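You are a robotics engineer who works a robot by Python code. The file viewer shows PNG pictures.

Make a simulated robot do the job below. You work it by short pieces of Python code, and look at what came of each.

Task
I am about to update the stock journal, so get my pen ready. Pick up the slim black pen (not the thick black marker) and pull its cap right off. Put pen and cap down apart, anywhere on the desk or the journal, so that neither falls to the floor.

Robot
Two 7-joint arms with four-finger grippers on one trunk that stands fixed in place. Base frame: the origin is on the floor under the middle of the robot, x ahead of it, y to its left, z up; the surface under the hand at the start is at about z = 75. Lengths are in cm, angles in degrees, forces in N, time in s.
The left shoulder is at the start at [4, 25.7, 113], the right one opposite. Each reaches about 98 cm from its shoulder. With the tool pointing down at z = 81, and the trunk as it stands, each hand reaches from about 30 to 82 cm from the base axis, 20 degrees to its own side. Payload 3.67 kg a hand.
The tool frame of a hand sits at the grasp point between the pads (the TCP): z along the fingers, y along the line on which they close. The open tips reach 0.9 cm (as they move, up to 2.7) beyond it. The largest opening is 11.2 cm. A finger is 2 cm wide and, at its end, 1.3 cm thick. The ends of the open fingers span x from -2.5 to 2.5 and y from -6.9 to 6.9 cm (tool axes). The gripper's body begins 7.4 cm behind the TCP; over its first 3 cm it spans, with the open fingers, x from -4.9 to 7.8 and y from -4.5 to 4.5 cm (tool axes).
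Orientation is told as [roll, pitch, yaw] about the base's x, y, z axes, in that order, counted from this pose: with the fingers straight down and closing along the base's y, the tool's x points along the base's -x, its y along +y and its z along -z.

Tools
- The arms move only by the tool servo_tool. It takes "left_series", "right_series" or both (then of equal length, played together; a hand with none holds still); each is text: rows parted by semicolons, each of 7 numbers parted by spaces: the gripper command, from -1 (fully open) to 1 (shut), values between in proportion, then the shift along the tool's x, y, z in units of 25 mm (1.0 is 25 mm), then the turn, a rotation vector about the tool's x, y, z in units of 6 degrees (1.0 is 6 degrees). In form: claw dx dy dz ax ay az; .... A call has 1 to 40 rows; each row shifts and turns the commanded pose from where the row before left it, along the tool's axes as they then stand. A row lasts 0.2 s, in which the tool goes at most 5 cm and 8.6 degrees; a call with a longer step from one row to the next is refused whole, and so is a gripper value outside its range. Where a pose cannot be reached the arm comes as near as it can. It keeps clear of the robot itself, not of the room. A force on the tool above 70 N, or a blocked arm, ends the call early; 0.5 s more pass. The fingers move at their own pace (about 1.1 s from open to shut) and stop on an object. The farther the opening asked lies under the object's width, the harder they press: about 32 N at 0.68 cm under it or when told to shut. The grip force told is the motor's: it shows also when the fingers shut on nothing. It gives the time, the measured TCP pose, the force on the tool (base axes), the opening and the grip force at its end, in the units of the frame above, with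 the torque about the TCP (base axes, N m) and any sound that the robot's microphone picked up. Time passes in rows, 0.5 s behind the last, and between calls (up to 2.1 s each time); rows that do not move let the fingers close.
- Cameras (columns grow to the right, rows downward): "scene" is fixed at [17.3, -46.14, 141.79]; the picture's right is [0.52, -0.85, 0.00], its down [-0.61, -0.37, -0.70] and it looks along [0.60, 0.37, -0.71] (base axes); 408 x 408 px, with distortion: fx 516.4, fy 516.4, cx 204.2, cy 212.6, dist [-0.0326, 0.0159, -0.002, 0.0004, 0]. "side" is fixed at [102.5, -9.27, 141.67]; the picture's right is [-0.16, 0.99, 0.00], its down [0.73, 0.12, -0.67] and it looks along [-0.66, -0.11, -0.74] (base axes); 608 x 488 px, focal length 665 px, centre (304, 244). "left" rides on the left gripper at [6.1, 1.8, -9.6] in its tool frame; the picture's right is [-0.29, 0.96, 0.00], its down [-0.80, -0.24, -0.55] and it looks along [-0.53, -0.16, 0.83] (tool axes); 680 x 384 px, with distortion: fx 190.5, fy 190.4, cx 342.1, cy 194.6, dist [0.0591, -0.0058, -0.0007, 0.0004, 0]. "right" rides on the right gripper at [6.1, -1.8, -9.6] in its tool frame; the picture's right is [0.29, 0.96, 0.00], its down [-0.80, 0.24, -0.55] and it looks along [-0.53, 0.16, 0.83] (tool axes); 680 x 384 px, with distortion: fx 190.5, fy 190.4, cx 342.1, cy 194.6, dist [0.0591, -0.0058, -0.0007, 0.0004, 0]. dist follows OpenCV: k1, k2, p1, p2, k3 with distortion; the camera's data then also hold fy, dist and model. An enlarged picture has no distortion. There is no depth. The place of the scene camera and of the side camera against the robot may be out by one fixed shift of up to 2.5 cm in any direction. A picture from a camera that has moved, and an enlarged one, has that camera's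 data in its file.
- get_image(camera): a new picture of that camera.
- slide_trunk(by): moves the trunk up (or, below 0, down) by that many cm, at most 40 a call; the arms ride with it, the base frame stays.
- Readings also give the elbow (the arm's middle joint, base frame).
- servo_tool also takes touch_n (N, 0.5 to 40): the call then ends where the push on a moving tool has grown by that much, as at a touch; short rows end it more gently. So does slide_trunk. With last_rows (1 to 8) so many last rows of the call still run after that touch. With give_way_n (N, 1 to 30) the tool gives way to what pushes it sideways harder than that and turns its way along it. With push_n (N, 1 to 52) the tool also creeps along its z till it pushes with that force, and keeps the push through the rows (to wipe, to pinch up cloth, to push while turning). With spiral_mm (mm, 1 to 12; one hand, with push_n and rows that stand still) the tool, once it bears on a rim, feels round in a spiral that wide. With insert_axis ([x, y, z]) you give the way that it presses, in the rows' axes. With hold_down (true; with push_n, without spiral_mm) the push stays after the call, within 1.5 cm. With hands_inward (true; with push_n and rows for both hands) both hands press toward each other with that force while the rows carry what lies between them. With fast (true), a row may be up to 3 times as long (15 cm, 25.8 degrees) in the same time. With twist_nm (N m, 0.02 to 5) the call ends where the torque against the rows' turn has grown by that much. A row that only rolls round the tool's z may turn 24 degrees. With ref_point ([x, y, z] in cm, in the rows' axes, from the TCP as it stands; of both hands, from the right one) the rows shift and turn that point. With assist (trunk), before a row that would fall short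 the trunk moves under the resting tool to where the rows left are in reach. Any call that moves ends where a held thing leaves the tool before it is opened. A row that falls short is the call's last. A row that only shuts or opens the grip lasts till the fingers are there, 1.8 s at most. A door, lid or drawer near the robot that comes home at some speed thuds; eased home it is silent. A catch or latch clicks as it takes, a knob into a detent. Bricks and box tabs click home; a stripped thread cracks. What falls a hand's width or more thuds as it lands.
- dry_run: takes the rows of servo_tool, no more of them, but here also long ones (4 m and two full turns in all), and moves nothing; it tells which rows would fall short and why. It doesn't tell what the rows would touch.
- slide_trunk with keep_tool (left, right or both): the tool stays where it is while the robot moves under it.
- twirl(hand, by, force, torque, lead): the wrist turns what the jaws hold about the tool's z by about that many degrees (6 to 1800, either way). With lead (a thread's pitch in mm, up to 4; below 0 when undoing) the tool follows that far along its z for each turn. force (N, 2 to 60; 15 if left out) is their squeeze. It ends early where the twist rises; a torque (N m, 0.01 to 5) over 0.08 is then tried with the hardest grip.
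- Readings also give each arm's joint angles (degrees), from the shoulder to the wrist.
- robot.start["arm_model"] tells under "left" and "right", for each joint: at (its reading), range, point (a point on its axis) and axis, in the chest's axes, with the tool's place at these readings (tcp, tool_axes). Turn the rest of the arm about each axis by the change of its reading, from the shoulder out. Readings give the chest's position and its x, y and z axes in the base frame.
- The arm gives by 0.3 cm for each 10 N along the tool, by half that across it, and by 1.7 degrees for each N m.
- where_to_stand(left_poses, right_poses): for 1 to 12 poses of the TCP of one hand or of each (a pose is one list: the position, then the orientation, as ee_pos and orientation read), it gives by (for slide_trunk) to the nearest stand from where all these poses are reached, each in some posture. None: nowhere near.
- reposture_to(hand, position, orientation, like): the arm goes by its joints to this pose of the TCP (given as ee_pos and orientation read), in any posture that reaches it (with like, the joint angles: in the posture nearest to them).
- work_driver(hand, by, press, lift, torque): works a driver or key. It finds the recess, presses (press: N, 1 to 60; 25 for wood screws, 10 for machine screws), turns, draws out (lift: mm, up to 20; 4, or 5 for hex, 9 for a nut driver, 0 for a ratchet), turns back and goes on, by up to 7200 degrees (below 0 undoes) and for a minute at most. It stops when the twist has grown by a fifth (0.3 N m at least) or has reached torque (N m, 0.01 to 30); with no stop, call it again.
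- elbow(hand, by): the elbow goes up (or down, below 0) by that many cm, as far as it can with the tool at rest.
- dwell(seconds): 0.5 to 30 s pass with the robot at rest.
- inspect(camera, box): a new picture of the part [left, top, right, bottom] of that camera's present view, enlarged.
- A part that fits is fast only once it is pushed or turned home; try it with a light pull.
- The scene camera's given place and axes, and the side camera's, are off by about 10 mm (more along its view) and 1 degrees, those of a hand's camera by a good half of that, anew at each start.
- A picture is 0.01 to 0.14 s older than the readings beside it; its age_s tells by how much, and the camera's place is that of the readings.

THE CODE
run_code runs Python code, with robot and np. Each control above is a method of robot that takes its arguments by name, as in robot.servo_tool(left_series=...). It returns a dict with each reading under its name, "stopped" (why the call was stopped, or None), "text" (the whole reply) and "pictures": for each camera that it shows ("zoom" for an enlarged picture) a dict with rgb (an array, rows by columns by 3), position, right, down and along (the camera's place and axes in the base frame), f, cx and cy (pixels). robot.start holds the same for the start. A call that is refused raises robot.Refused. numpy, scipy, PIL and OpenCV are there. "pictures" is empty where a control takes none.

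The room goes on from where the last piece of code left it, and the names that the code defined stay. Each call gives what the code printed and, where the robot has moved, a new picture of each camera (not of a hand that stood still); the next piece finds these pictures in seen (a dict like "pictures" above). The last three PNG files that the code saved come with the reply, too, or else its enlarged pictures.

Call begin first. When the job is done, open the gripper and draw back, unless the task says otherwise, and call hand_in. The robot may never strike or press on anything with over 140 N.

Request:
begin()

```text
The code runs in /workdir/runs/start0.
time_s: 0.0
left_ee_pos: [58.09, 7.65, 96.0]
left_orientation: [0.2, 0.0, 0.0]
left_ft_force: [0.4, -0.2, 0.5]
left_wrist_torque: [0.0, -0.01, 0.01]
left_gripper_width: 11.18
left_finger_force: 0.0
left_joint angles: [86.1, 30.6, -77.8, 92.6, -93.1, 100.2, -118.7]
left_elbow: [35.98, 40.7, 111.12]
right_ee_pos: [51.1, -46.2, 94.32]
right_orientation: [0.0, 0.0, -0.1]
right_ft_force: [0.2, 0.2, -0.1]
right_wrist_torque: [0.04, 0.04, 0.0]
right_gripper_width: 11.23
right_finger_force: 0.1
right_joint angles: [-25.9, 112.3, 19.7, 105.0, 107.5, -77.4, 21.9]
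right_elbow: [12.87, -57.93, 124.86]
trunk travel left (down, up): [-25.0, 26.4]
chest position: [0.56, -0.19, 112.91]
chest axes: [[1.0, -0.0002, -0.0045], [0.0002, 1.0, 0.0014], [0.0045, -0.0014, 1.0]]
at 0 s; pictures: scene, right, left, side
```

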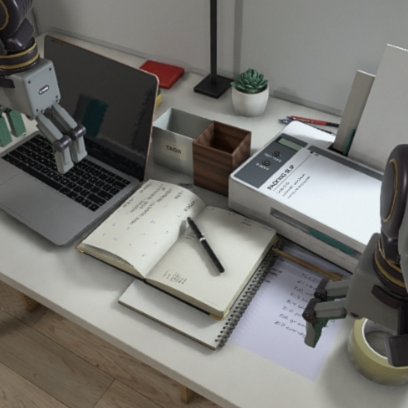

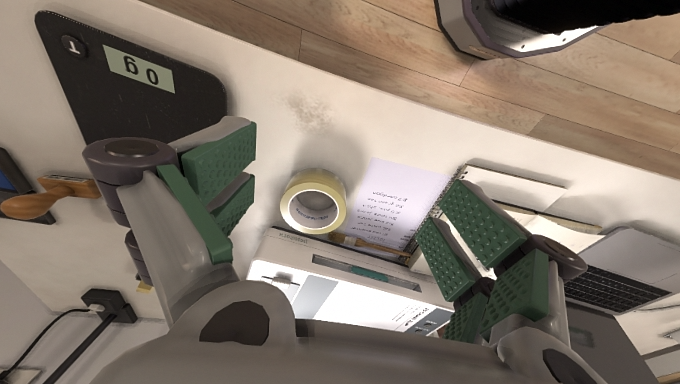

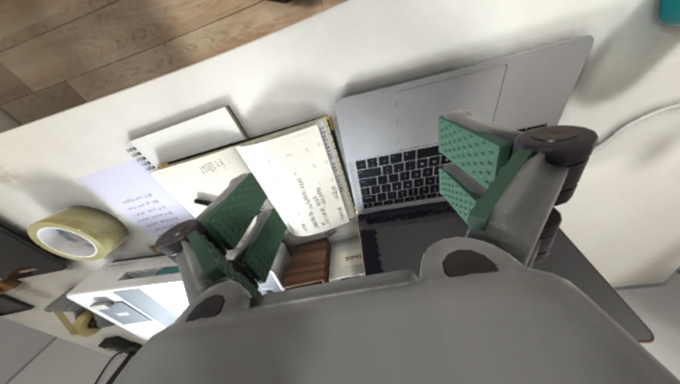

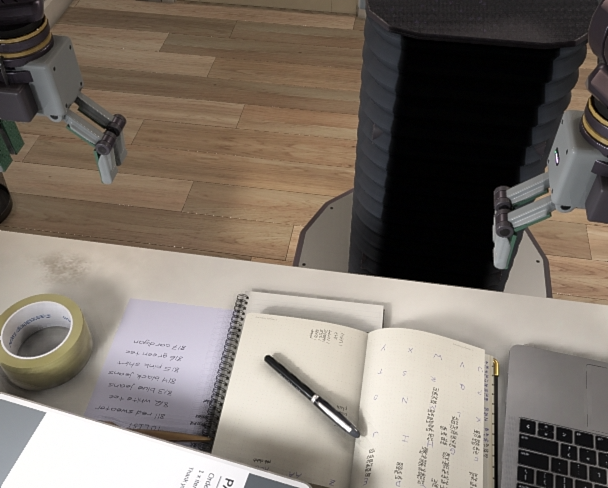

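```python
r1=robot.inspect(camera="side",box=[250,335,380,455])
r2=robot.inspect(camera="scene",box=[160,195,250,285])
r3=robot.inspect(camera="scene",box=[204,60,408,264])
print(r1['text'])
print(robot.start.keys())
print(robot.start['arm_model'])
for k,v in robot.start['pictures'].items():
    print(k,{a:b for a,b in v.items() if a!='rgb'})
```

```text
4.07 times; it has an f, cx and cy of its own
dict_keys(['stopped', 'text', 'time_s', 'left_ee_pos', 'left_orientation', 'left_ft_force', 'left_wrist_torque', 'left_gripper_width', 'left_finger_force', 'left_joint angles', 'left_elbow', 'right_ee_pos', 'right_orientation', 'right_ft_force', 'right_wrist_torque', 'right_gripper_width', 'right_finger_force', 'right_joint angles', 'right_elbow', 'trunk travel left (down, up)', 'chest position', 'chest axes', 'pictures', 'arm_model'])
{'left': {'at': [86.15, 30.63, -77.84, 92.64, -93.05, 100.2, -118.67], 'range': [[-66.0, 170.0], [-23.0, 147.0], [-147.0, 147.0], [2.0, 144.0], [-164.0, 164.0], [-115.0, 115.0], [-172.0, 172.0]], 'point': [[3.49, 18.27, 0.08], [3.49, 25.82, 0.07], [12.54, 31.19, -0.5], [35.32, 41.0, -1.26], [44.18, 31.48, 0.92], [56.96, 8.03, 5.88], [57.0, 8.02, 0.38]], 'axis': [[0.0, -1.0, 0.0014], [0.0626, 0.0014, 0.998], [-0.8588, -0.5095, 0.0546], [0.0459, -0.1827, -0.9821], [-0.4703, 0.8634, -0.1826], [0.8776, 0.4793, 0.0061], [-0.008, 0.0019, 1.0]], 'slides': [False, False, False, False, False, False, False], 'tcp': [57.14, 7.98, -16.27], 'tool_axes': [[-1.0, 0.0005, -0.008], [0.0005, 1.0, -0.0019], [0.008, -0.0019, -1.0]]}, 'right': {'at': [-25.93, 112.31, 19.68, 105.02, 107.51, -77.36, 21.91], 'range': [[-66.0, 170.0], [-23.0, 147.0], [-147.0, 147.0], [2.0, 144.0], [-164.0, 164.0], [-115.0, 115.0], [-172.0, 172.0]], 'point': [[3.49, -17.95, 0.13], [3.49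, -25.49, 0.14], [5.22, -35.24, 3.77], [12.45, -57.58, 11.8], [25.38, -55.72, 10.06], [50.04, -45.86, 4.31], [50.08, -45.87, -1.19]], 'axis': [[0.0, -1.0, 0.0014], [-0.9013, 0.0006, 0.4331], [0.1644, -0.9247, 0.3434], [0.0737, 0.3587, 0.9305], [0.9074, 0.3629, -0.2118], [0.3723, -0.9281, 0.0049], [0.0085, -0.0019, -1.0]], 'slides': [False, False, False, False, False, False, False], 'tcp': [50.23, -45.9, -17.84], 'tool_axes': [[-1.0, 0.0008, -0.0085], [0.0009, 1.0, -0.0019], [0.0085, -0.0019, -1.0]]}}
scene {'position': array([ 17.3 , -46.14, 141.79]), 'right': array([ 0.5225, -0.8526,  0.    ]), 'down': array([-0.6082, -0.3727, -0.7009]), 'along': array([ 0.5976,  0.3662, -0.7133]), 'f': 516.4, 'cx': 204.2, 'cy': 212.6, 'fy': 516.4, 'dist': array([-0.0326,  0.0159, -0.002 ,  0.0004,  0.    ]), 'model': 'radial', 'age_s': 0.035}
right {'position': array([ 45.13, -48.06, 104.03]), 'right': array([-0.2877,  0.9577,  0.0013]), 'down': array([0.7984, 0.2391, 0.5527]), 'along': array([ 0.529 ,  0.16  , -0.8335]), 'f': 190.5, 'cx': 342.1, 'cy': 194.6, 'fy': 190.4, 'dist': array([ 0.0591, -0.0058, -0.0007,  0.0004,  0.    ]), 'model': 'radial', 'age_s': 0.03}
left {'position': array([ 51.97,   9.6 , 105.65]), 'right': array([2.884e-01, 9.575e-01, 5.000e-04]), 'down': array([ 0.798 , -0.2405,  0.5526]), 'along': array([ 0.5292, -0.159 , -0.8334]), 'f': 190.5, 'cx': 342.1, 'cy': 194.6, 'fy': 190.4, 'dist': array([ 0.0591, -0.0058, -0.0007,  0.0004,  0.    ]), 'model': 'radial', 'age_s': 0.036}
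side {'position': array([102.5 ,  -9.27, 141.67]), 'right': array([-0.1606,  0.987 ,  0.    ]), 'down': array([ 0.7331,  0.1193, -0.6695]), 'along': array([-0.6609, -0.1075, -0.7428]), 'f': 665.1, 'cx': 304.0, 'cy': 244.0, 'age_s': 0.045}
at 0 s; pictures: 002_zoom.png, 003_zoom.png, 004_zoom.png
```

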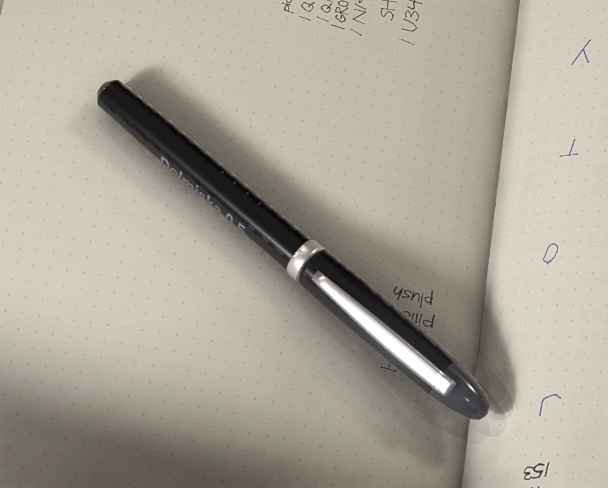

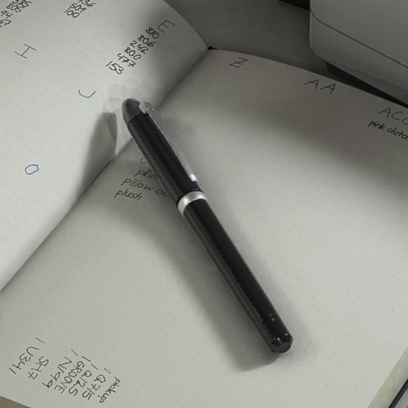

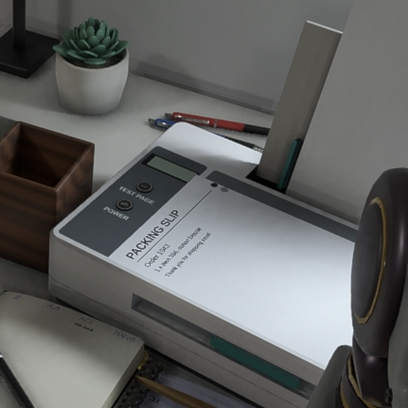

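```python
import cv2
from PIL import Image
from scipy.spatial.transform import Rotation as Rot
np.set_printoptions(precision=2,suppress=True)
def ray(p,u,v):
    fy=p.get('fy',p['f'])
    if p.get('dist') is not None:
        K=np.array([[p['f'],0,p['cx']],[0,fy,p['cy']],[0,0,1]])
        x,y=cv2.undistortPoints(np.array([[[u,v]]],float),K,np.array(p['dist'],float))[0,0]
    else:
        x,y=(u-p['cx'])/p['f'],(v-p['cy'])/fy
    d=np.array(p['along'])+x*np.array(p['right'])+y*np.array(p['down'])
    return np.array(p['position'],float),d/np.linalg.norm(d)
def atz(p,u,v,z):
    o,d=ray(p,u,v); return o+d*(z-o[2])/d[2]
def tri(*obs):
    A=np.zeros((3,3));b=np.zeros(3);rs=[]
    for p,u,v in obs:
        o,d=ray(p,u,v);M=np.eye(3)-np.outer(d,d);A+=M;b+=M@o;rs.append((o,M))
    X=np.linalg.solve(A,b)
    return X,[round(float(np.linalg.norm(M@(X-o))),2) for o,M in rs]
def proj(p,X):
    X=np.array(X,float)-p['position']
    c=np.array([X@p['right'],X@p['down'],X@p['along']])
    fy=p.get('fy',p['f'])
    K=np.array([[p['f'],0,p['cx']],[0,fy,p['cy']],[0,0,1]])
    dist=np.array(p['dist'],float) if p.get('dist') is not None else np.zeros(5)
    return cv2.projectPoints(c[None],np.zeros(3),np.zeros(3),K,dist)[0][0,0]
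z1=r1['pictures']['zoom'];z2=r2['pictures']['zoom']
print({a:b for a,b in z1.items() if a!='rgb'})
for n,a,b in [('tail',(105,91),(282,345)),('ring',(306,259),(191,203)),('captip',(484,414),(129,101))]:
    print(n,tri((z1,*a),(z2,*b)))
a=robot.inspect(camera="side",box=[325,400,385,460])
b=robot.inspect(camera="scene",box=[60,20,260,220])
c=robot.inspect(camera="right",box=[0,140,300,384])
```

```text
{'position': array([102.5 ,  -9.27, 141.67]), 'right': array([-0.16,  0.99,  0.  ]), 'down': array([ 0.73,  0.12, -0.67]), 'along': array([-0.66, -0.11, -0.74]), 'f': 2704.8, 'cx': 259.3, 'cy': -370.1, 'age_s': 0.045}
tail (array([ 62.44, -20.98,  75.96]), [0.78, 0.78])
ring (array([ 66.68, -14.58,  75.75]), [0.78, 0.78])
captip (array([70.25, -9.41, 75.41]), [0.86, 0.86])
at 0 s; pictures: 005_zoom.png, 006_zoom.png, 007_zoom.png
```

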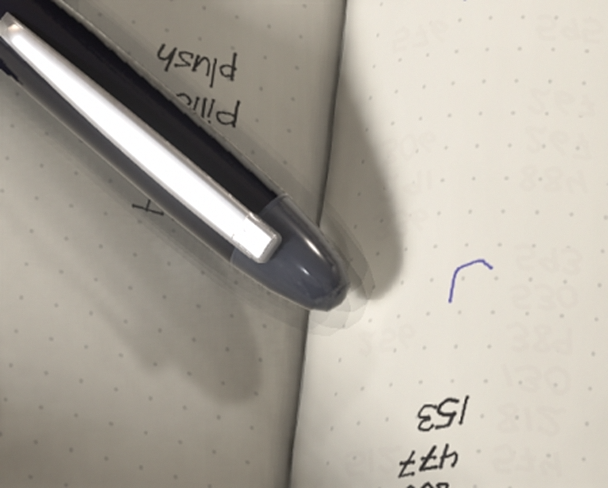

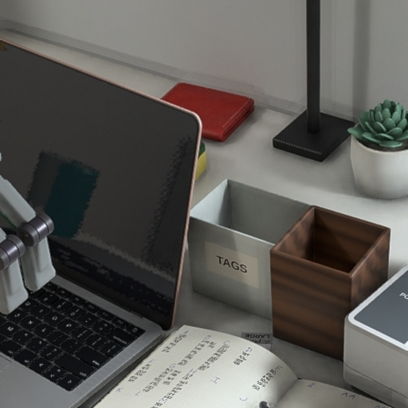

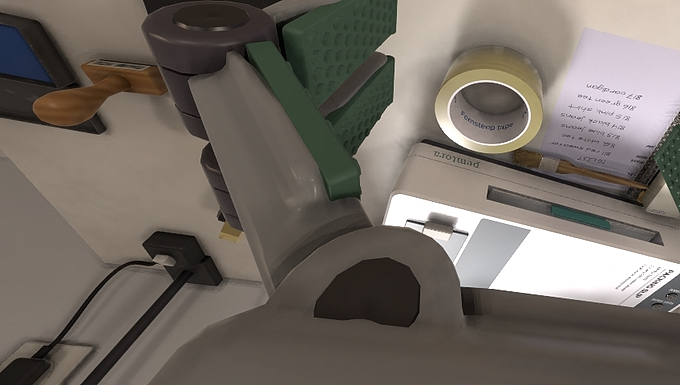

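```python
S=robot.start['pictures']
for n,uv in [('printer corner base',(229,208)),('woodbox base',(228,196)),('laptop corner',(60,247)),('desk edge',(200,395)),('desk edge2',(0,275))]:
    print(n,atz(S['scene'],*uv,75))
R0=np.diag([-1.,1,-1])
def Rof(o): return Rot.from_euler('xyz',o,degrees=True).as_matrix()@R0
def oof(R): return Rot.from_matrix(R@R0.T).as_euler('xyz',degrees=True)
st={'r':robot.start}
grip={'left':-1.0,'right':-1.0}
def pose(h):
    r=st['r'];return np.array(r[h+'_ee_pos'],float),Rof(r[h+'_orientation'])
def rows_to(h,p,R,g=None,step=2.5,astep=6,n=None,p0=None,Rs=None):
    if p0 is None: p0,Rs=pose(h)
    g=grip[h] if g is None else g
    p=np.array(p,float)
    rv=Rot.from_matrix(Rs.T@R).as_rotvec()
    if n is None: n=max(1,int(np.ceil(max(np.linalg.norm(p-p0)/step,np.degrees(np.linalg.norm(rv))/astep))))
    out=[];Rc=Rs.copy()
    for i in range(n):
        d=Rc.T@((p-p0)/n)/2.5
        a=np.degrees(rv/n)/6
        out.append([g,*d,*a]);Rc=Rc@Rot.from_rotvec(rv/n).as_matrix()
    return out
def txt(rows): return '; '.join(' '.join('%.4f'%x for x in r) for r in rows)
def show(r,hs=('left','right')):
    print('t',r.get('time_s'),'stopped:',r.get('stopped'))
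    for h in hs:
        print(' ',h,r[h+'_ee_pos'],r[h+'_orientation'],'F',r[h+'_ft_force'],'T',r[h+'_wrist_torque'],'w',r[h+'_gripper_width'],'gf',r[h+'_finger_force'],'q',r[h+'_joint angles'],'el',r[h+'_elbow'])
    for l in r['text'].split('\n'):
        if not l.startswith(('left_','right_','time_s','chest','trunk travel')): print('  |',l)
def move(h,p,o=None,g=None,step=2.5,astep=6,n=None,hold=0,**kw):
    R=pose(h)[1] if o is None else (Rof(o) if np.ndim(o)==1 else o)
    if g is not None: grip[h]=g
    rows=rows_to(h,p,R,None,step,astep,n)+[[grip[h],0,0,0,0,0,0]]*hold
    r=robot.servo_tool(**{h+'_series':txt(rows)},**kw);st['r']=r;show(r,(h,));return r
def dry(h,p,o,**k):
    R=Rof(o) if np.ndim(o)==1 else o
    r=robot.dry_run(**{h+'_series':txt(rows_to(h,p,R,**k))});print(r['text']);return r
def setgrip(h,g,n=1):
    grip[h]=g
    r=robot.servo_tool(**{h+'_series':txt([[g,0,0,0,0,0,0]]*n)});st['r']=r;show(r,(h,));return r
dry('right',[60,-23,92],[0,0,56])
dry('right',[64,-18,78],[0,0,56])
dry('left',[58,7,100],[0,0,-90])
dry('left',[55,0,100],[-30,0,0])
```

```text
printer corner base [ 76.63 -15.1   75.  ]
woodbox base [ 79.3  -13.37  75.  ]
laptop corner [53.36  4.82 75.  ]
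desk edge [ 43.48 -29.43  75.  ]
desk edge2 [43.69  9.05 75.  ]
every row is in reach
right hand would fall short: row 13, 14, 15 (row 13: joint 1, 2 at its end (1 is at the shoulder); short by 1.6 cm and 2.0 degrees; another posture of the arm reaches the last pose; with assist the robot looks for a place from which the rows are in reach)
left hand would fall short: row 11, 12, 13, 14, 15, 16 (row 11: joint 7 at its end (1 is at the shoulder); short by 0.3 cm and 6.0 degrees; another posture of the arm reaches the last pose; with assist the robot looks for a place from which the rows are in reach)
every row is in reach
at 0 s; pictures: scene, side
```

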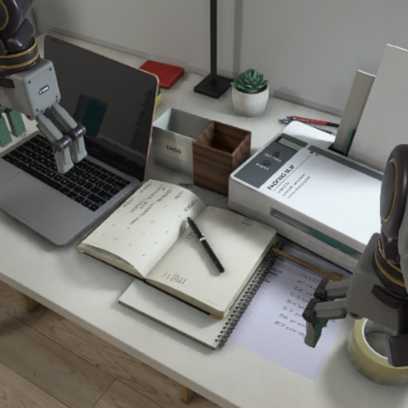

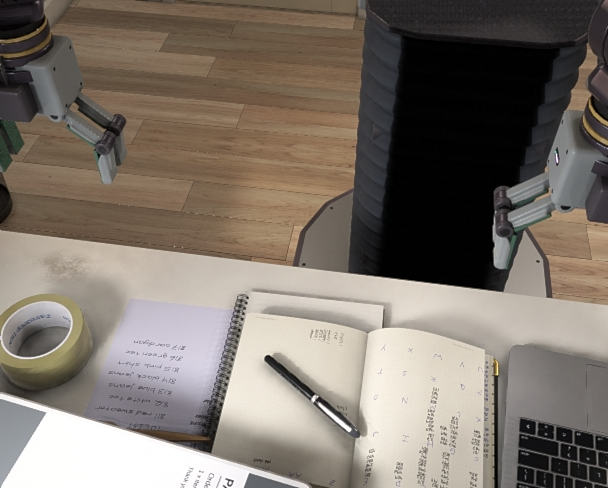

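```python
from scipy.optimize import least_squares
AM=robot.start['arm_model']
def fk(h,q,chest=None,pts=False):
    m=AM[h];R=np.eye(3);t=np.zeros(3);P=[]
    for i in range(7):
        a=np.array(m['axis'][i]);a=a/np.linalg.norm(a);p=np.array(m['point'][i])
        P.append(R@p+t)
        Ri=Rot.from_rotvec(a*np.radians(q[i]-m['at'][i])).as_matrix()
        t=t+R@(p-Ri@p);R=R@Ri
    C=np.array(st['r']['chest axes']).T; c=np.array(st['r']['chest position'] if chest is None else chest)
    p=C@(R@np.array(m['tcp'])+t)+c
    Rt=C@R@np.array(m['tool_axes']).T
    if pts: return p,Rt,np.array([C@x+c for x in P])
    return p,Rt
for h in ('left','right'):
    p,R,P=fk(h,AM[h]['at'],pts=True);print(p,oof(R),P[3])
def ik(h,p,R,q0,chest=None,w=0.01):
    rg=np.array(AM[h]['range']);q0=np.clip(q0,rg[:,0]+1,rg[:,1]-1)
    mid=rg.mean(1);half=(rg[:,1]-rg[:,0])/2
    def f(q):
        pp,RR=fk(h,q,chest)
        return np.r_[pp-p,30*Rot.from_matrix(RR@R.T).as_rotvec(),0.15*((q-mid)/half)**3]
    s=least_squares(f,q0,bounds=(rg[:,0],rg[:,1]))
    return s.x,np.linalg.norm(s.fun[:6])
def allik(h,p,o,chest=None,N=20):
    rg=np.array(AM[h]['range']);rng=np.random.default_rng(0);out=[]
    R=Rof(o) if np.ndim(o)==1 else o
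    for i in range(N):
        q,e=ik(h,np.array(p,float),R,rng.uniform(rg[:,0],rg[:,1]),chest)
        if e<0.3 and not any(np.abs(q-x).max()<8 for x in out): out.append(q)
    for q in out: print('  ',q.round(0),'elbow',fk(h,q,chest,True)[2][3].round(0),'margin',np.minimum(q-rg[:,0],rg[:,1]-q).min().round(0))
    return out
print('R grasp');allik('right',[64,-18,78],[0,0,56])
print('R hold');allik('right',[54,-18,90],[0,0,90])
print('L hold');allik('left',[54,-10,90],[0,-30,-90])
print(Rof([0,-30,-90]), Rof([0,30,-90]))
print(robot.where_to_stand(right_poses=[[64,-18,78,0,0,56]])['text'])
```

```text
[57.63  7.8  96.39] [-0.03 -0.2  -0.04] [ 35.88  40.8  111.55]
[ 50.7  -46.08  94.78] [-0.03 -0.23 -0.06] [ 13.05 -57.79 124.57]
R grasp
   [ 79.  36. -92.  80. -97.  80. 169.] elbow [ 34. -44. 107.] margin 3.0
   [ 78.  36. -91.  80.  82. -81. -11.] elbow [ 34. -44. 107.] margin 34.0
   [ 36. -21.  13.  80. 154. 112. 115.] elbow [ 26. -14.  88.] margin 2.0
R hold
   [  99.   48. -101.  106.  -86.   84.  147.] elbow [ 30. -50. 116.] margin 25.0
   [-55. 142.  46. 106. -67.  65. 142.] elbow [ 29. -45. 128.] margin 5.0
   [ 95.  48. -97. 106.  92. -86. -33.] elbow [ 30. -50. 115.] margin 29.0
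L hold
   [  94.   24. -100.   95.  -75.   54.  155.] elbow [ 37.  37. 115.] margin 17.0
   [ 76.  24. -78.  95.  89. -69. -23.] elbow [ 37.  37. 105.] margin 46.0
[[-0.    1.    0.  ]
 [ 0.87  0.   -0.5 ]
 [-0.5   0.   -0.87]] [[-0.    1.   -0.  ]
 [ 0.87  0.    0.5 ]
 [ 0.5   0.   -0.87]]
by: -10.0
at 0 s; pictures: scene, side
```

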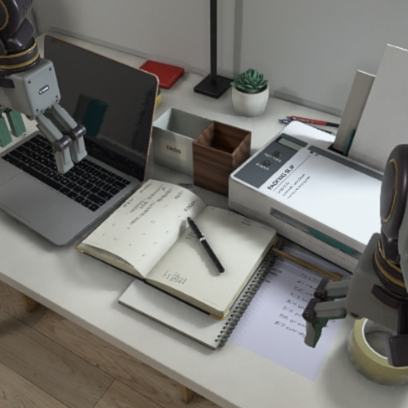

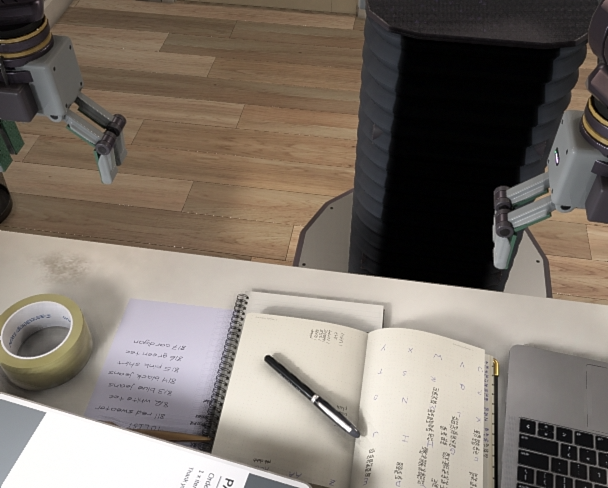

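```python
def path(h,q0,q1,n=10):
    for s in np.linspace(0,1,n+1):
        q=np.array(q0)*(1-s)+np.array(q1)*s
        p,R,P=fk(h,q,pts=True);print('  %.1f'%s,p.round(0),'z',R[:,2],'elbow',P[3].round(0),'wrist',P[5].round(0))
qR,e=ik('right',np.array([54,-30,100.]),Rof([0,0,56]),[90,48,-97,106,92,-86,-10]);print(qR,e)
path('right',AM['right']['at'],qR)
qL0,e=ik('left',np.array([45,22,108.]),Rof([0,0,0]),AM['left']['at']);print(qL0,e)
qL1,e=ik('left',np.array([48,15,106.]),Rof([0,-30,-90]),[76,24,-78,95,89,-69,-23]);print(qL1,e)
path('left',qL0,qL1)
for uv in [(45,36),(158,78)]:
    for z in (92,96,100): print(atz(S['scene'],*uv,z))
print(atz(S['scene'],143,183,76))
```

```text
[106.63  61.47 -97.45 105.04  99.51 -94.9  -12.55] 0.0004388445405023116
  0.0 [ 51. -46.  95.] z [ 0. -0. -1.] elbow [ 13. -58. 125.] wrist [ 51. -46. 117.]
  0.1 [ 49. -50.  95.] z [ 0.02  0.04 -1.  ] elbow [ 10. -59. 123.] wrist [ 48. -51. 117.]
  0.2 [ 47. -51.  95.] z [ 0.03  0.1  -1.  ] elbow [  7. -60. 120.] wrist [ 47. -54. 117.]
  0.3 [ 47. -51.  93.] z [ 0.04  0.17 -0.99] elbow [  6. -61. 117.] wrist [ 46. -55. 115.]
  0.4 [ 47. -49.  92.] z [ 0.03  0.23 -0.97] elbow [  7. -61. 114.] wrist [ 46. -54. 114.]
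  0.5 [ 48. -46.  92.] z [ 0.02  0.28 -0.96] elbow [  9. -61. 112.] wrist [ 48. -52. 113.]
  0.6 [ 50. -42.  92.] z [-0.    0.31 -0.95] elbow [ 11. -60. 110.] wrist [ 50. -49. 113.]
  0.7 [ 51. -38.  93.] z [-0.02  0.29 -0.96] elbow [ 15. -59. 110.] wrist [ 52. -44. 114.]
  0.8 [ 52. -34.  95.] z [-0.03  0.23 -0.97] elbow [ 18. -58. 111.] wrist [ 53. -39. 116.]
  0.9 [ 53. -31.  97.] z [-0.03  0.13 -0.99] elbow [ 21. -57. 114.] wrist [ 54. -34. 119.]
  1.0 [ 54. -30. 100.] z [ 0.  0. -1.] elbow [ 23. -55. 118.] wrist [ 54. -30. 122.]
[ 120.32   59.25  -98.41  117.77  -68.06   98.5  -120.97] 0.00046944939581900814
[ 89.26  62.37 -71.72 115.72 114.67 -81.26 -34.53] 0.000230928050522248
  0.0 [ 45.  22. 108.] z [ 0. -0. -1.] elbow [ 22.  54. 123.] wrist [ 45.  22. 130.]
  0.1 [ 43.  12. 110.] z [-0.12 -0.44 -0.89] elbow [ 23.  54. 122.] wrist [ 45.  22. 130.]
  0.2 [ 42.   5. 116.] z [-0.19 -0.78 -0.59] elbow [ 23.  54. 121.] wrist [ 46.  22. 129.]
  0.3 [ 43.   1. 124.] z [-0.11 -0.97 -0.22] elbow [ 23.  55. 120.] wrist [ 46.  23. 129.]
  0.4 [ 48.   1. 130.] z [ 0.1  -0.99  0.1 ] elbow [ 23.  55. 119.] wrist [ 46.  23. 128.]
  0.5 [ 55.   4. 133.] z [ 0.39 -0.89  0.24] elbow [ 23.  55. 118.] wrist [ 47.  24. 128.]
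  0.6 [ 61.   7. 131.] z [ 0.65 -0.75  0.15] elbow [ 23.  55. 117.] wrist [ 47.  24. 127.]
  0.7 [ 64.  11. 124.] z [ 0.77 -0.62 -0.12] elbow [ 23.  55. 116.] wrist [ 47.  24. 127.]
  0.8 [ 63.  13. 116.] z [ 0.7  -0.55 -0.46] elbow [ 23.  55. 116.] wrist [ 47.  25. 126.]
  0.9 [ 57.  14. 109.] z [ 0.41 -0.53 -0.74] elbow [ 23.  55. 115.] wrist [ 48.  25. 126.]
  1.0 [ 48.  15. 106.] z [ 0.   -0.5  -0.87] elbow [ 23.  55. 114.] wrist [ 48.  26. 125.]
[85.18 33.75 92.  ]
[79.73 27.33 96.  ]
[ 74.28  20.91 100.  ]
[83.89  4.53 92.  ]
[78.54  0.46 96.  ]
[ 73.19  -3.61 100.  ]
[73.06  1.62 76.  ]
at 0 s; pictures: none, as the robot has not moved
```

```python
move('right',[50,-46,101])
r=robot.reposture_to(hand='right',position=[54,-30,100],orientation=[0,0,56],like=[float(x) for x in qR]);st['r']=r;show(r,('right',))
move('left',[45,22,108])
r=robot.reposture_to(hand='left',position=[48,15,106],orientation=[0,-30,-90],like=[float(x) for x in qL1]);st['r']=r;show(r,('left',))
dry('right',[62,-21,90],[0,0,56])
```

```text
t 1.8 stopped: None
  right [49.77, -45.9, 101.26] [0.0, 0.1, 0.0] F [-0.7, -0.6, 0.7] T [-0.02, 0.01, -0.01] w 11.23 gf 0.0 q [-17.6, 111.3, 20.5, 105.6, 110.0, -86.0, 22.0] el [11.05, -57.94, 125.28]
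  | right joints allow a turn about the tool's z of: [170.0, -190.0]
t 9.9 stopped: None
  right [54.01, -30.03, 100.02] [0.1, -0.2, 56.0] F [0.5, 0.0, -0.9] T [-0.03, 0.0, 0.0] w 11.23 gf 0.1 q [103.7, 62.2, -93.0, 105.9, 98.7, -96.7, -12.0] el [22.65, -55.22, 117.19]
t 13.1 stopped: None
  left [44.75, 22.18, 107.99] [0.2, 0.0, 0.0] F [-0.2, 1.0, -0.6] T [-0.01, 0.03, 0.01] w 11.18 gf 0.0 q [98.5, 59.1, -73.6, 118.6, -74.3, 108.4, -117.4] el [24.38, 54.01, 117.22]
  | left joints allow a turn about the tool's z of: [50.0, -290.0]
t 21.1 stopped: None
  left [48.0, 15.04, 105.96] [0.1, -30.0, -89.9] F [-0.2, -0.3, 0.2] T [0.0, 0.02, -0.01] w 11.18 gf 0.0 q [87.9, 62.4, -69.2, 116.4, 114.2, -82.3, -33.4] el [22.92, 55.18, 113.33]
every row is in reach
at 21 s; pictures: scene, right, left, side
```

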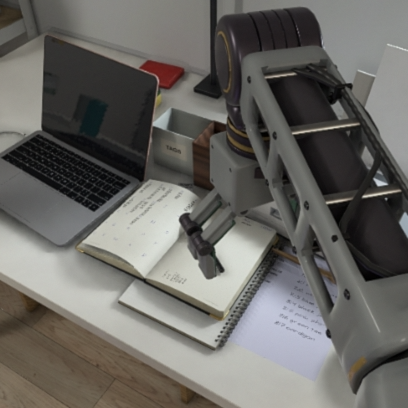

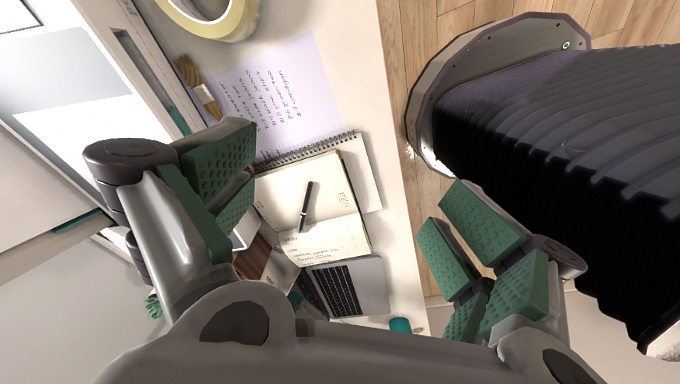

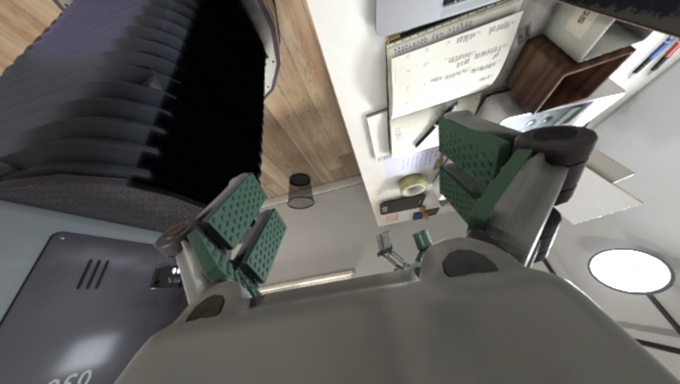

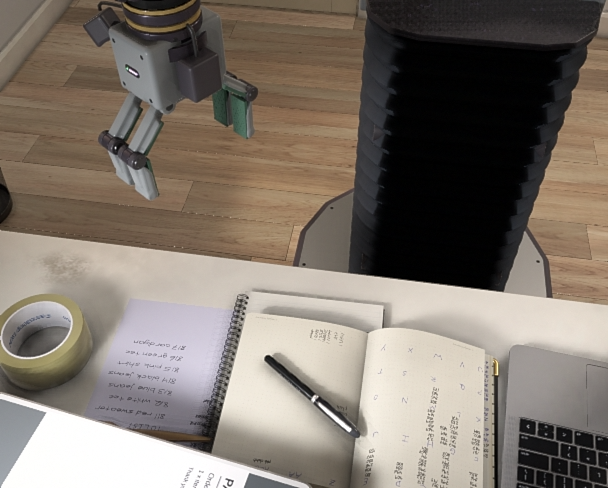

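```python
def zoom_at(cam,X,half=50):
    p=robot.get_image(camera=cam)['pictures'][cam]
    u,v=proj(p,X);H,W=p['rgb'].shape[:2]
    hw=half*W/H
    l=int(np.clip(u-hw,0,W-2*hw));t=int(np.clip(v-half,0,H-2*half))
    return robot.inspect(camera=cam,box=[l,t,int(l+2*hw),int(t+2*half)])['pictures']['zoom']
C=np.array([66,-15,77.])
zA=zoom_at('right',C,45)
move('right',[60,-16,90],[0,0,56])
zB=zoom_at('right',C,60)
move('right',[64,-20,89],[0,0,56])
zC=zoom_at('right',C,60)
```

```text
t 23.8 stopped: None
  right [60.08, -16.28, 89.86] [-0.1, 0.3, 55.9] F [-0.6, -0.5, 0.8] T [-0.02, 0.04, -0.01] w 11.23 gf 0.0 q [96.1, 40.2, -97.8, 93.3, 94.1, -86.1, -3.3] el [32.49, -45.61, 115.1]
  | right joints allow a turn about the tool's z of: [170.0, -160.0]
t 25.0 stopped: None
  right [63.94, -19.85, 88.86] [-0.1, 0.0, 56.0] F [-0.1, -0.4, -0.8] T [0.02, 0.0, 0.0] w 11.23 gf 0.0 q [93.9, 40.0, -97.5, 85.3, 93.2, -85.1, -11.0] el [32.82, -45.8, 114.69]
  | right joints allow a turn about the tool's z of: [180.0, -160.0]
at 25 s; pictures: scene, right, side, 022_zoom.png, 025_zoom.png, 028_zoom.png
```

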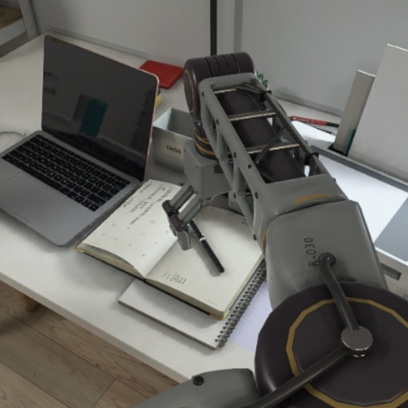

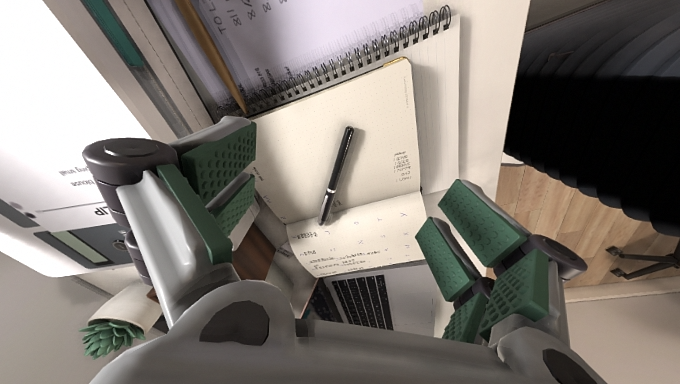

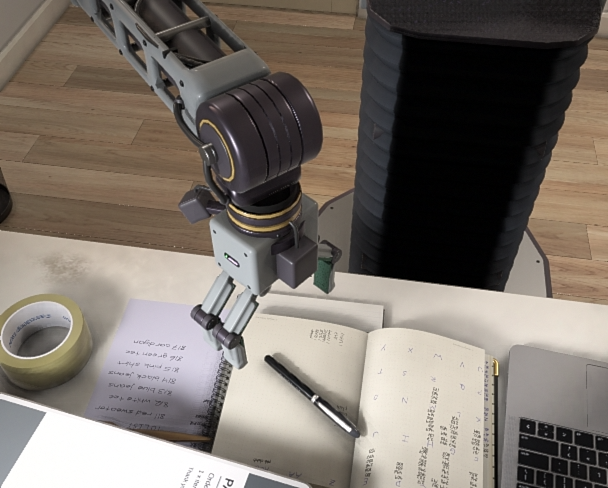

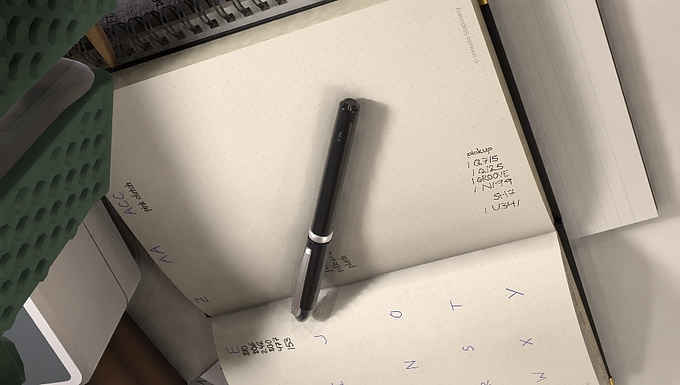

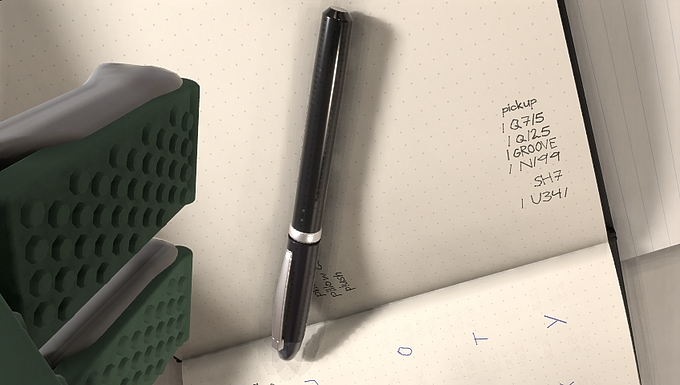

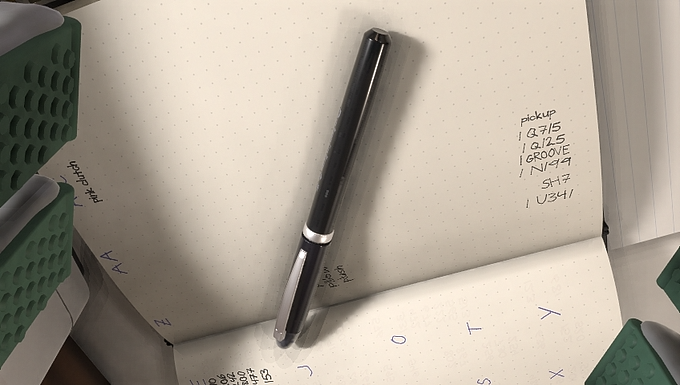

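```python
pts={'tail':[(349,103),(338,12),(378,33)],'ring':[(320,237),(305,236),(317,236)],'tip':[(303,318),(286,358),(284,346)],
'pickup_p':[(468,154),(504,110),(523,119)],'U341_1':[(519,203),(566,194),(571,192)],'gutter_near':[(555,231),(607,243),(601,237)],'gutter_far':[(212,317),(182,360),(175,345)],'O':[(396,314),(405,351),(399,340)]}
P={}
for k,v in pts.items():
    P[k],e=tri((zA,*v[0]),(zB,*v[1]),(zC,*v[2]));print(k,P[k],e)
d=P['tip']-P['tail'];print(np.linalg.norm(d),np.degrees(np.arctan2(d[1],d[0])))
print('dia',28/zC['f']*((P['tail']*.5+P['ring']*.5-zC['position'])@zC['along']))
a=robot.inspect(camera='left',box=[480,0,680,130])
b=robot.inspect(camera='scene',box=[140,160,200,220])
c=robot.inspect(camera='right',box=[200,180,400,330])
```

```text
tail [ 62.82 -20.94  79.12] [0.12, 0.02, 0.1]
ring [ 67.05 -14.43  79.04] [0.14, 0.03, 0.11]
tip [70.34 -9.38 78.75] [0.19, 0.12, 0.08]
pickup_p [ 58.88 -16.47  78.37] [0.12, 0.04, 0.09]
U341_1 [ 57.5  -12.67  77.78] [0.14, 0.06, 0.12]
gutter_near [56.36 -9.7  76.93] [0.09, 0.05, 0.05]
gutter_far [ 75.49 -10.03  77.74] [0.09, 0.03, 0.09]
O [65.58 -8.02 78.49] [0.12, 0.07, 0.06]
13.803183955779046 56.96959671873473
dia 0.9580307743136127
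at 25 s; pictures: 030_zoom.png, 031_zoom.png, 032_zoom.png
```

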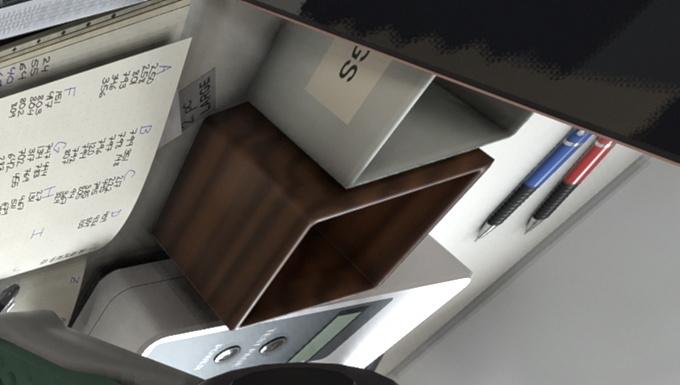

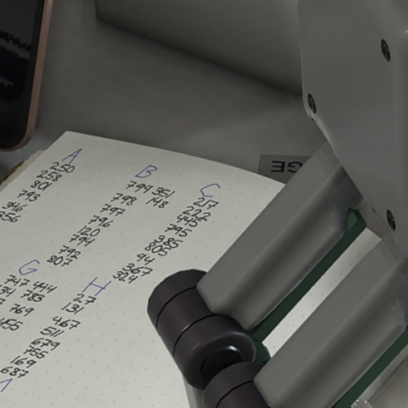

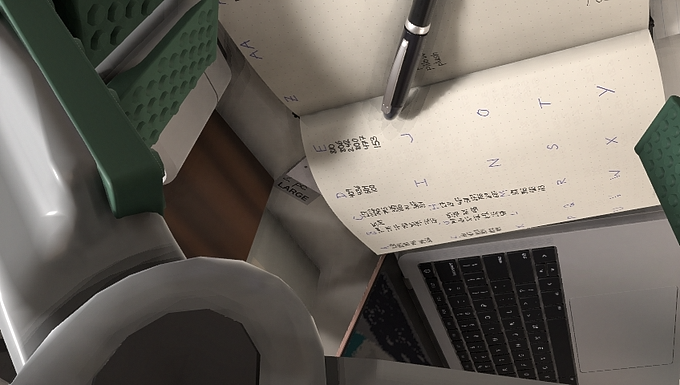

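```python
dp=(P['tip']-P['tail']);dp[2]=0;dp/=np.linalg.norm(dp)
G=P['tail']+3.3*dp;print(G)
move('right',[G[0],G[1],86],[0,0,57],g=1,hold=4)
pc=robot.get_image(camera='right')['pictures']['right']
p,R=pose('right')
def overlay(z,pts,fn,sc=1):
    im=np.ascontiguousarray(z['rgb']).copy()
    if sc!=1: im=cv2.resize(im,None,fx=sc,fy=sc,interpolation=cv2.INTER_CUBIC)
    for X in pts:
        u,v=proj(z,X)*sc;cv2.circle(im,(int(round(u)),int(round(v))),2,(255,0,0),-1)
    Image.fromarray(im).save(fn)
zc=zoom_at('right',p+R@[0,0,2],60)
overlay(zc,[p+R@[x,0,z] for x in (-2.5,-.5,.5,2.5) for z in (0,2.7)]+[P['tail'],P['ring'],P['tip']],'a.png')
zs=robot.inspect(camera='side',box=[200,260,380,440])['pictures']['zoom']
Image.fromarray(zs['rgb']).save('b.png')
```

```text
[ 64.62 -18.18  79.12]
t 26.6 stopped: None
  right [64.68, -18.27, 86.15] [0.1, -0.2, 57.2] F [0.3, 0.1, -0.1] T [-0.01, 0.0, 0.0] w 0.01 gf 26.4 q [91.3, 37.1, -97.7, 82.7, 91.9, -83.0, -11.8] el [33.99, -44.11, 113.19]
  | right joints allow a turn about the tool's z of: [180.0, -160.0]
at 27 s; pictures: scene, right, side, a.png, b.png
```

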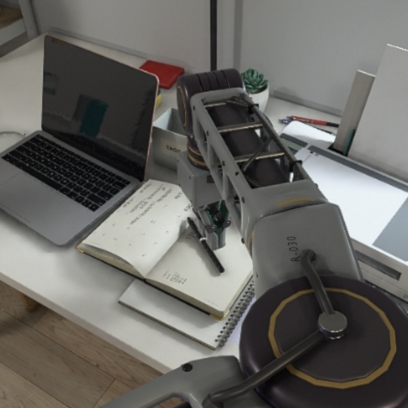

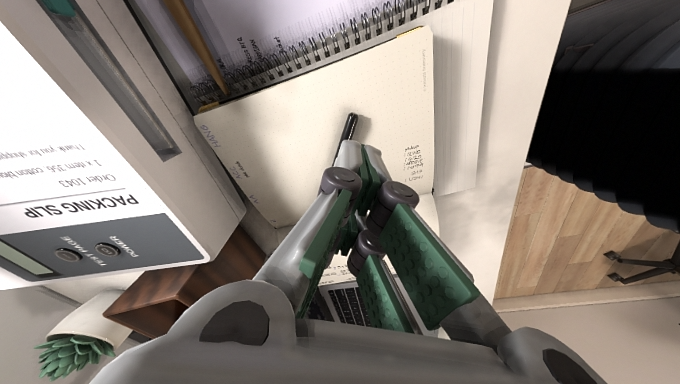

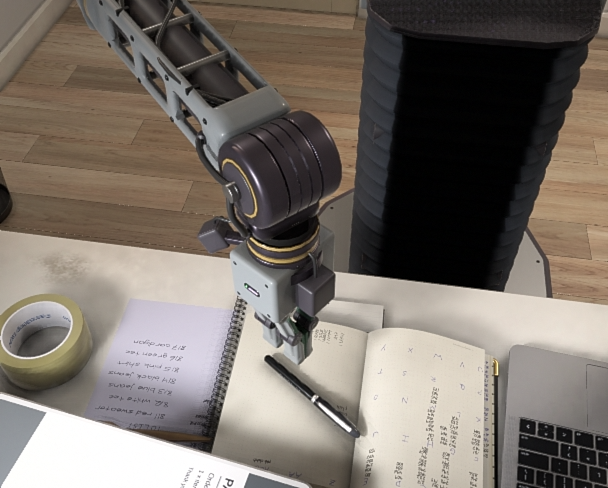

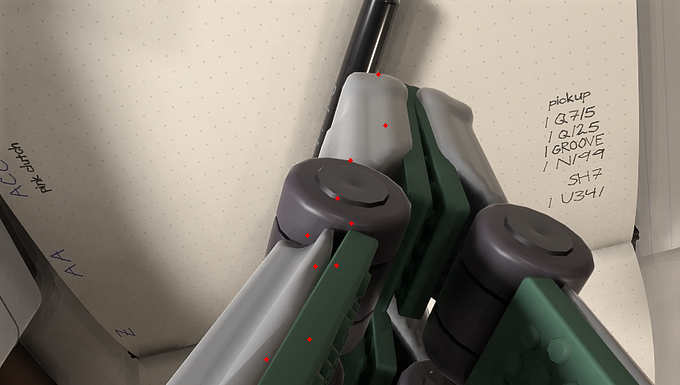

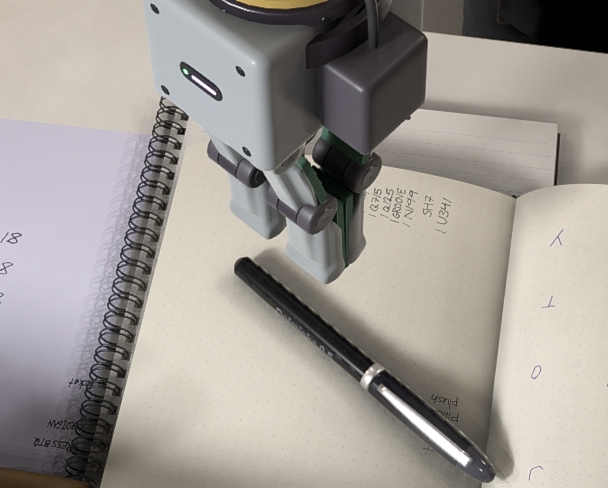

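```python
p,R=pose('right')
G2=G+R@[0,-0.7,0]
move('right',[G2[0],G2[1],83.2],[0,0,57],g=0.375,step=1,hold=3)
p,R=pose('right')
zc=zoom_at('right',p+R@[0,0,2],70)
overlay(zc,[p+R@[x,y,2.6] for x in (-2.5,-.5,.5,2.5) for y in (-1.75,1.75)]+[P['tail'],P['ring'],P['tip']],'a.png')
zs=robot.inspect(camera='side',box=[220,300,380,450])['pictures']['zoom']
Image.fromarray(zs['rgb']).save('b.png')
zs=robot.inspect(camera='scene',box=[160,195,250,285])['pictures']['zoom']
Image.fromarray(zs['rgb']).save('c.png')
```

```text
t 28.1 stopped: None
  right [65.23, -18.47, 83.15] [0.2, 0.0, 56.8] F [0.4, -0.5, -0.1] T [-0.02, -0.02, -0.01] w 3.48 gf 0.0 q [89.6, 36.1, -99.5, 80.5, 91.3, -80.2, -12.4] el [34.22, -44.13, 112.18]
  | right joints allow a turn about the tool's z of: [180.0, -150.0]
at 28 s; pictures: scene, right, side, a.png, b.png, c.png
```

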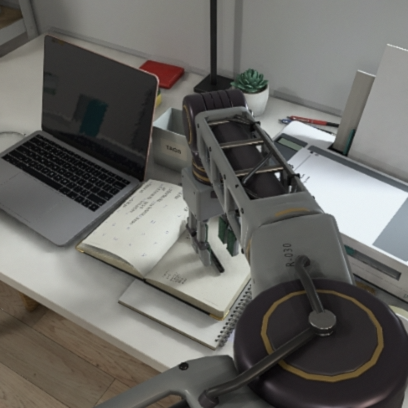

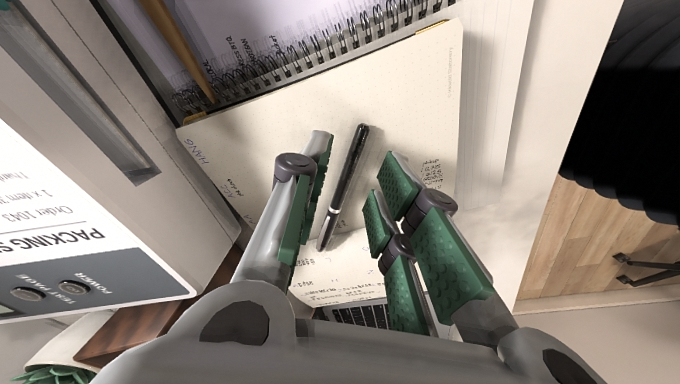

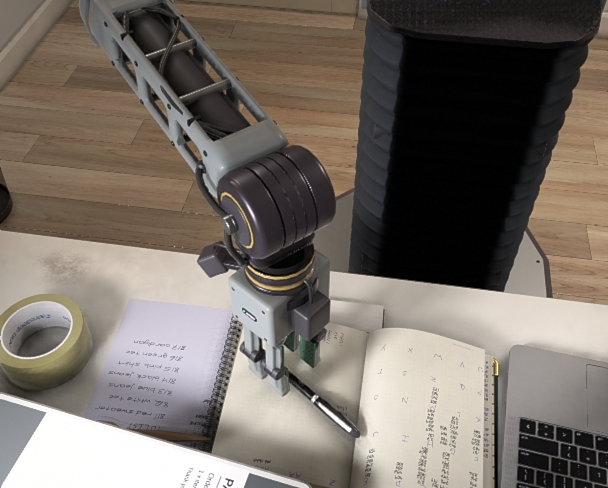

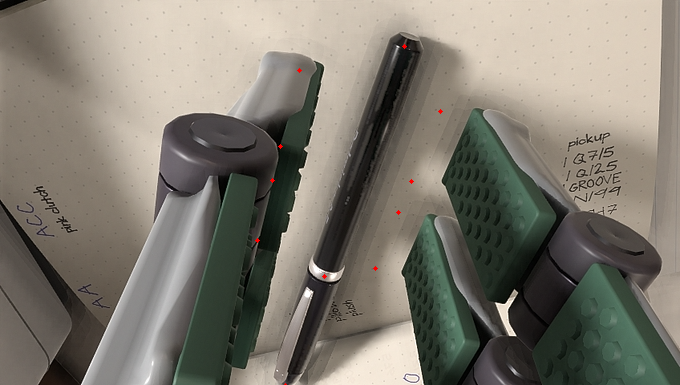

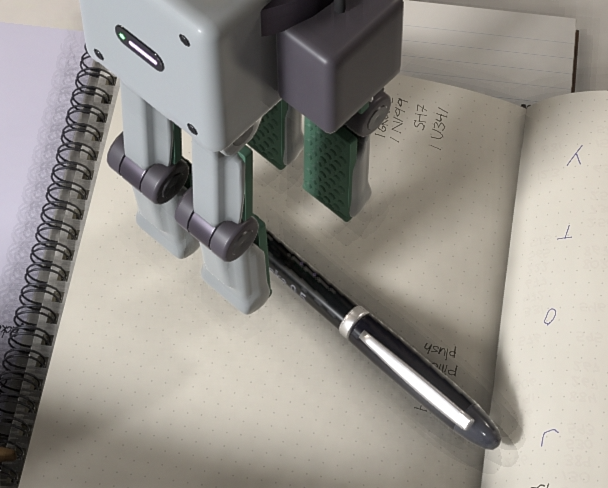

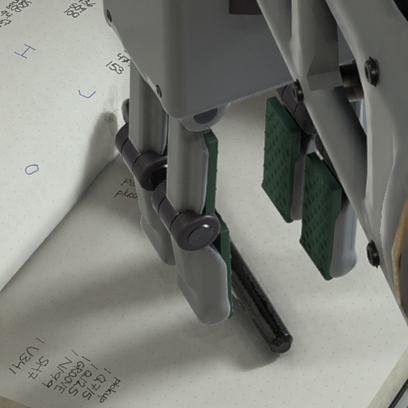

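```python
p,R=pose('right')
r=move('right',[p[0],p[1],80.4],[0,0,57],step=0.15,touch_n=2.5)
p,R=pose('right')
zc=zoom_at('right',p+R@[0,0,2],70)
zs=robot.inspect(camera='side',box=[220,300,380,450])['pictures']['zoom']
zs=robot.inspect(camera='scene',box=[160,195,250,285])['pictures']['zoom']
```

```text
t 32.4 stopped: stopped in row 19 (right hand): the force on the tool changed by as much as was asked; the commanded pose now lies on the row's line, as far along as the tool got
  right [65.22, -18.58, 80.86] [0.0, 0.2, 56.9] F [0.8, -0.2, 0.0] T [0.01, 0.0, -0.01] w 3.48 gf 0.0 q [87.7, 35.5, -99.9, 79.5, 89.9, -78.7, -12.8] el [34.48, -43.57, 111.15]
  | right joints allow a turn about the tool's z of: [180.0, -150.0]
  | stopped in row 19 (right hand): the force on the tool changed by as much as was asked; the commanded pose now lies on the row's line, as far along as the tool got
at 32 s; pictures: scene, right, side, 047_zoom.png, 048_zoom.png, 049_zoom.png
```

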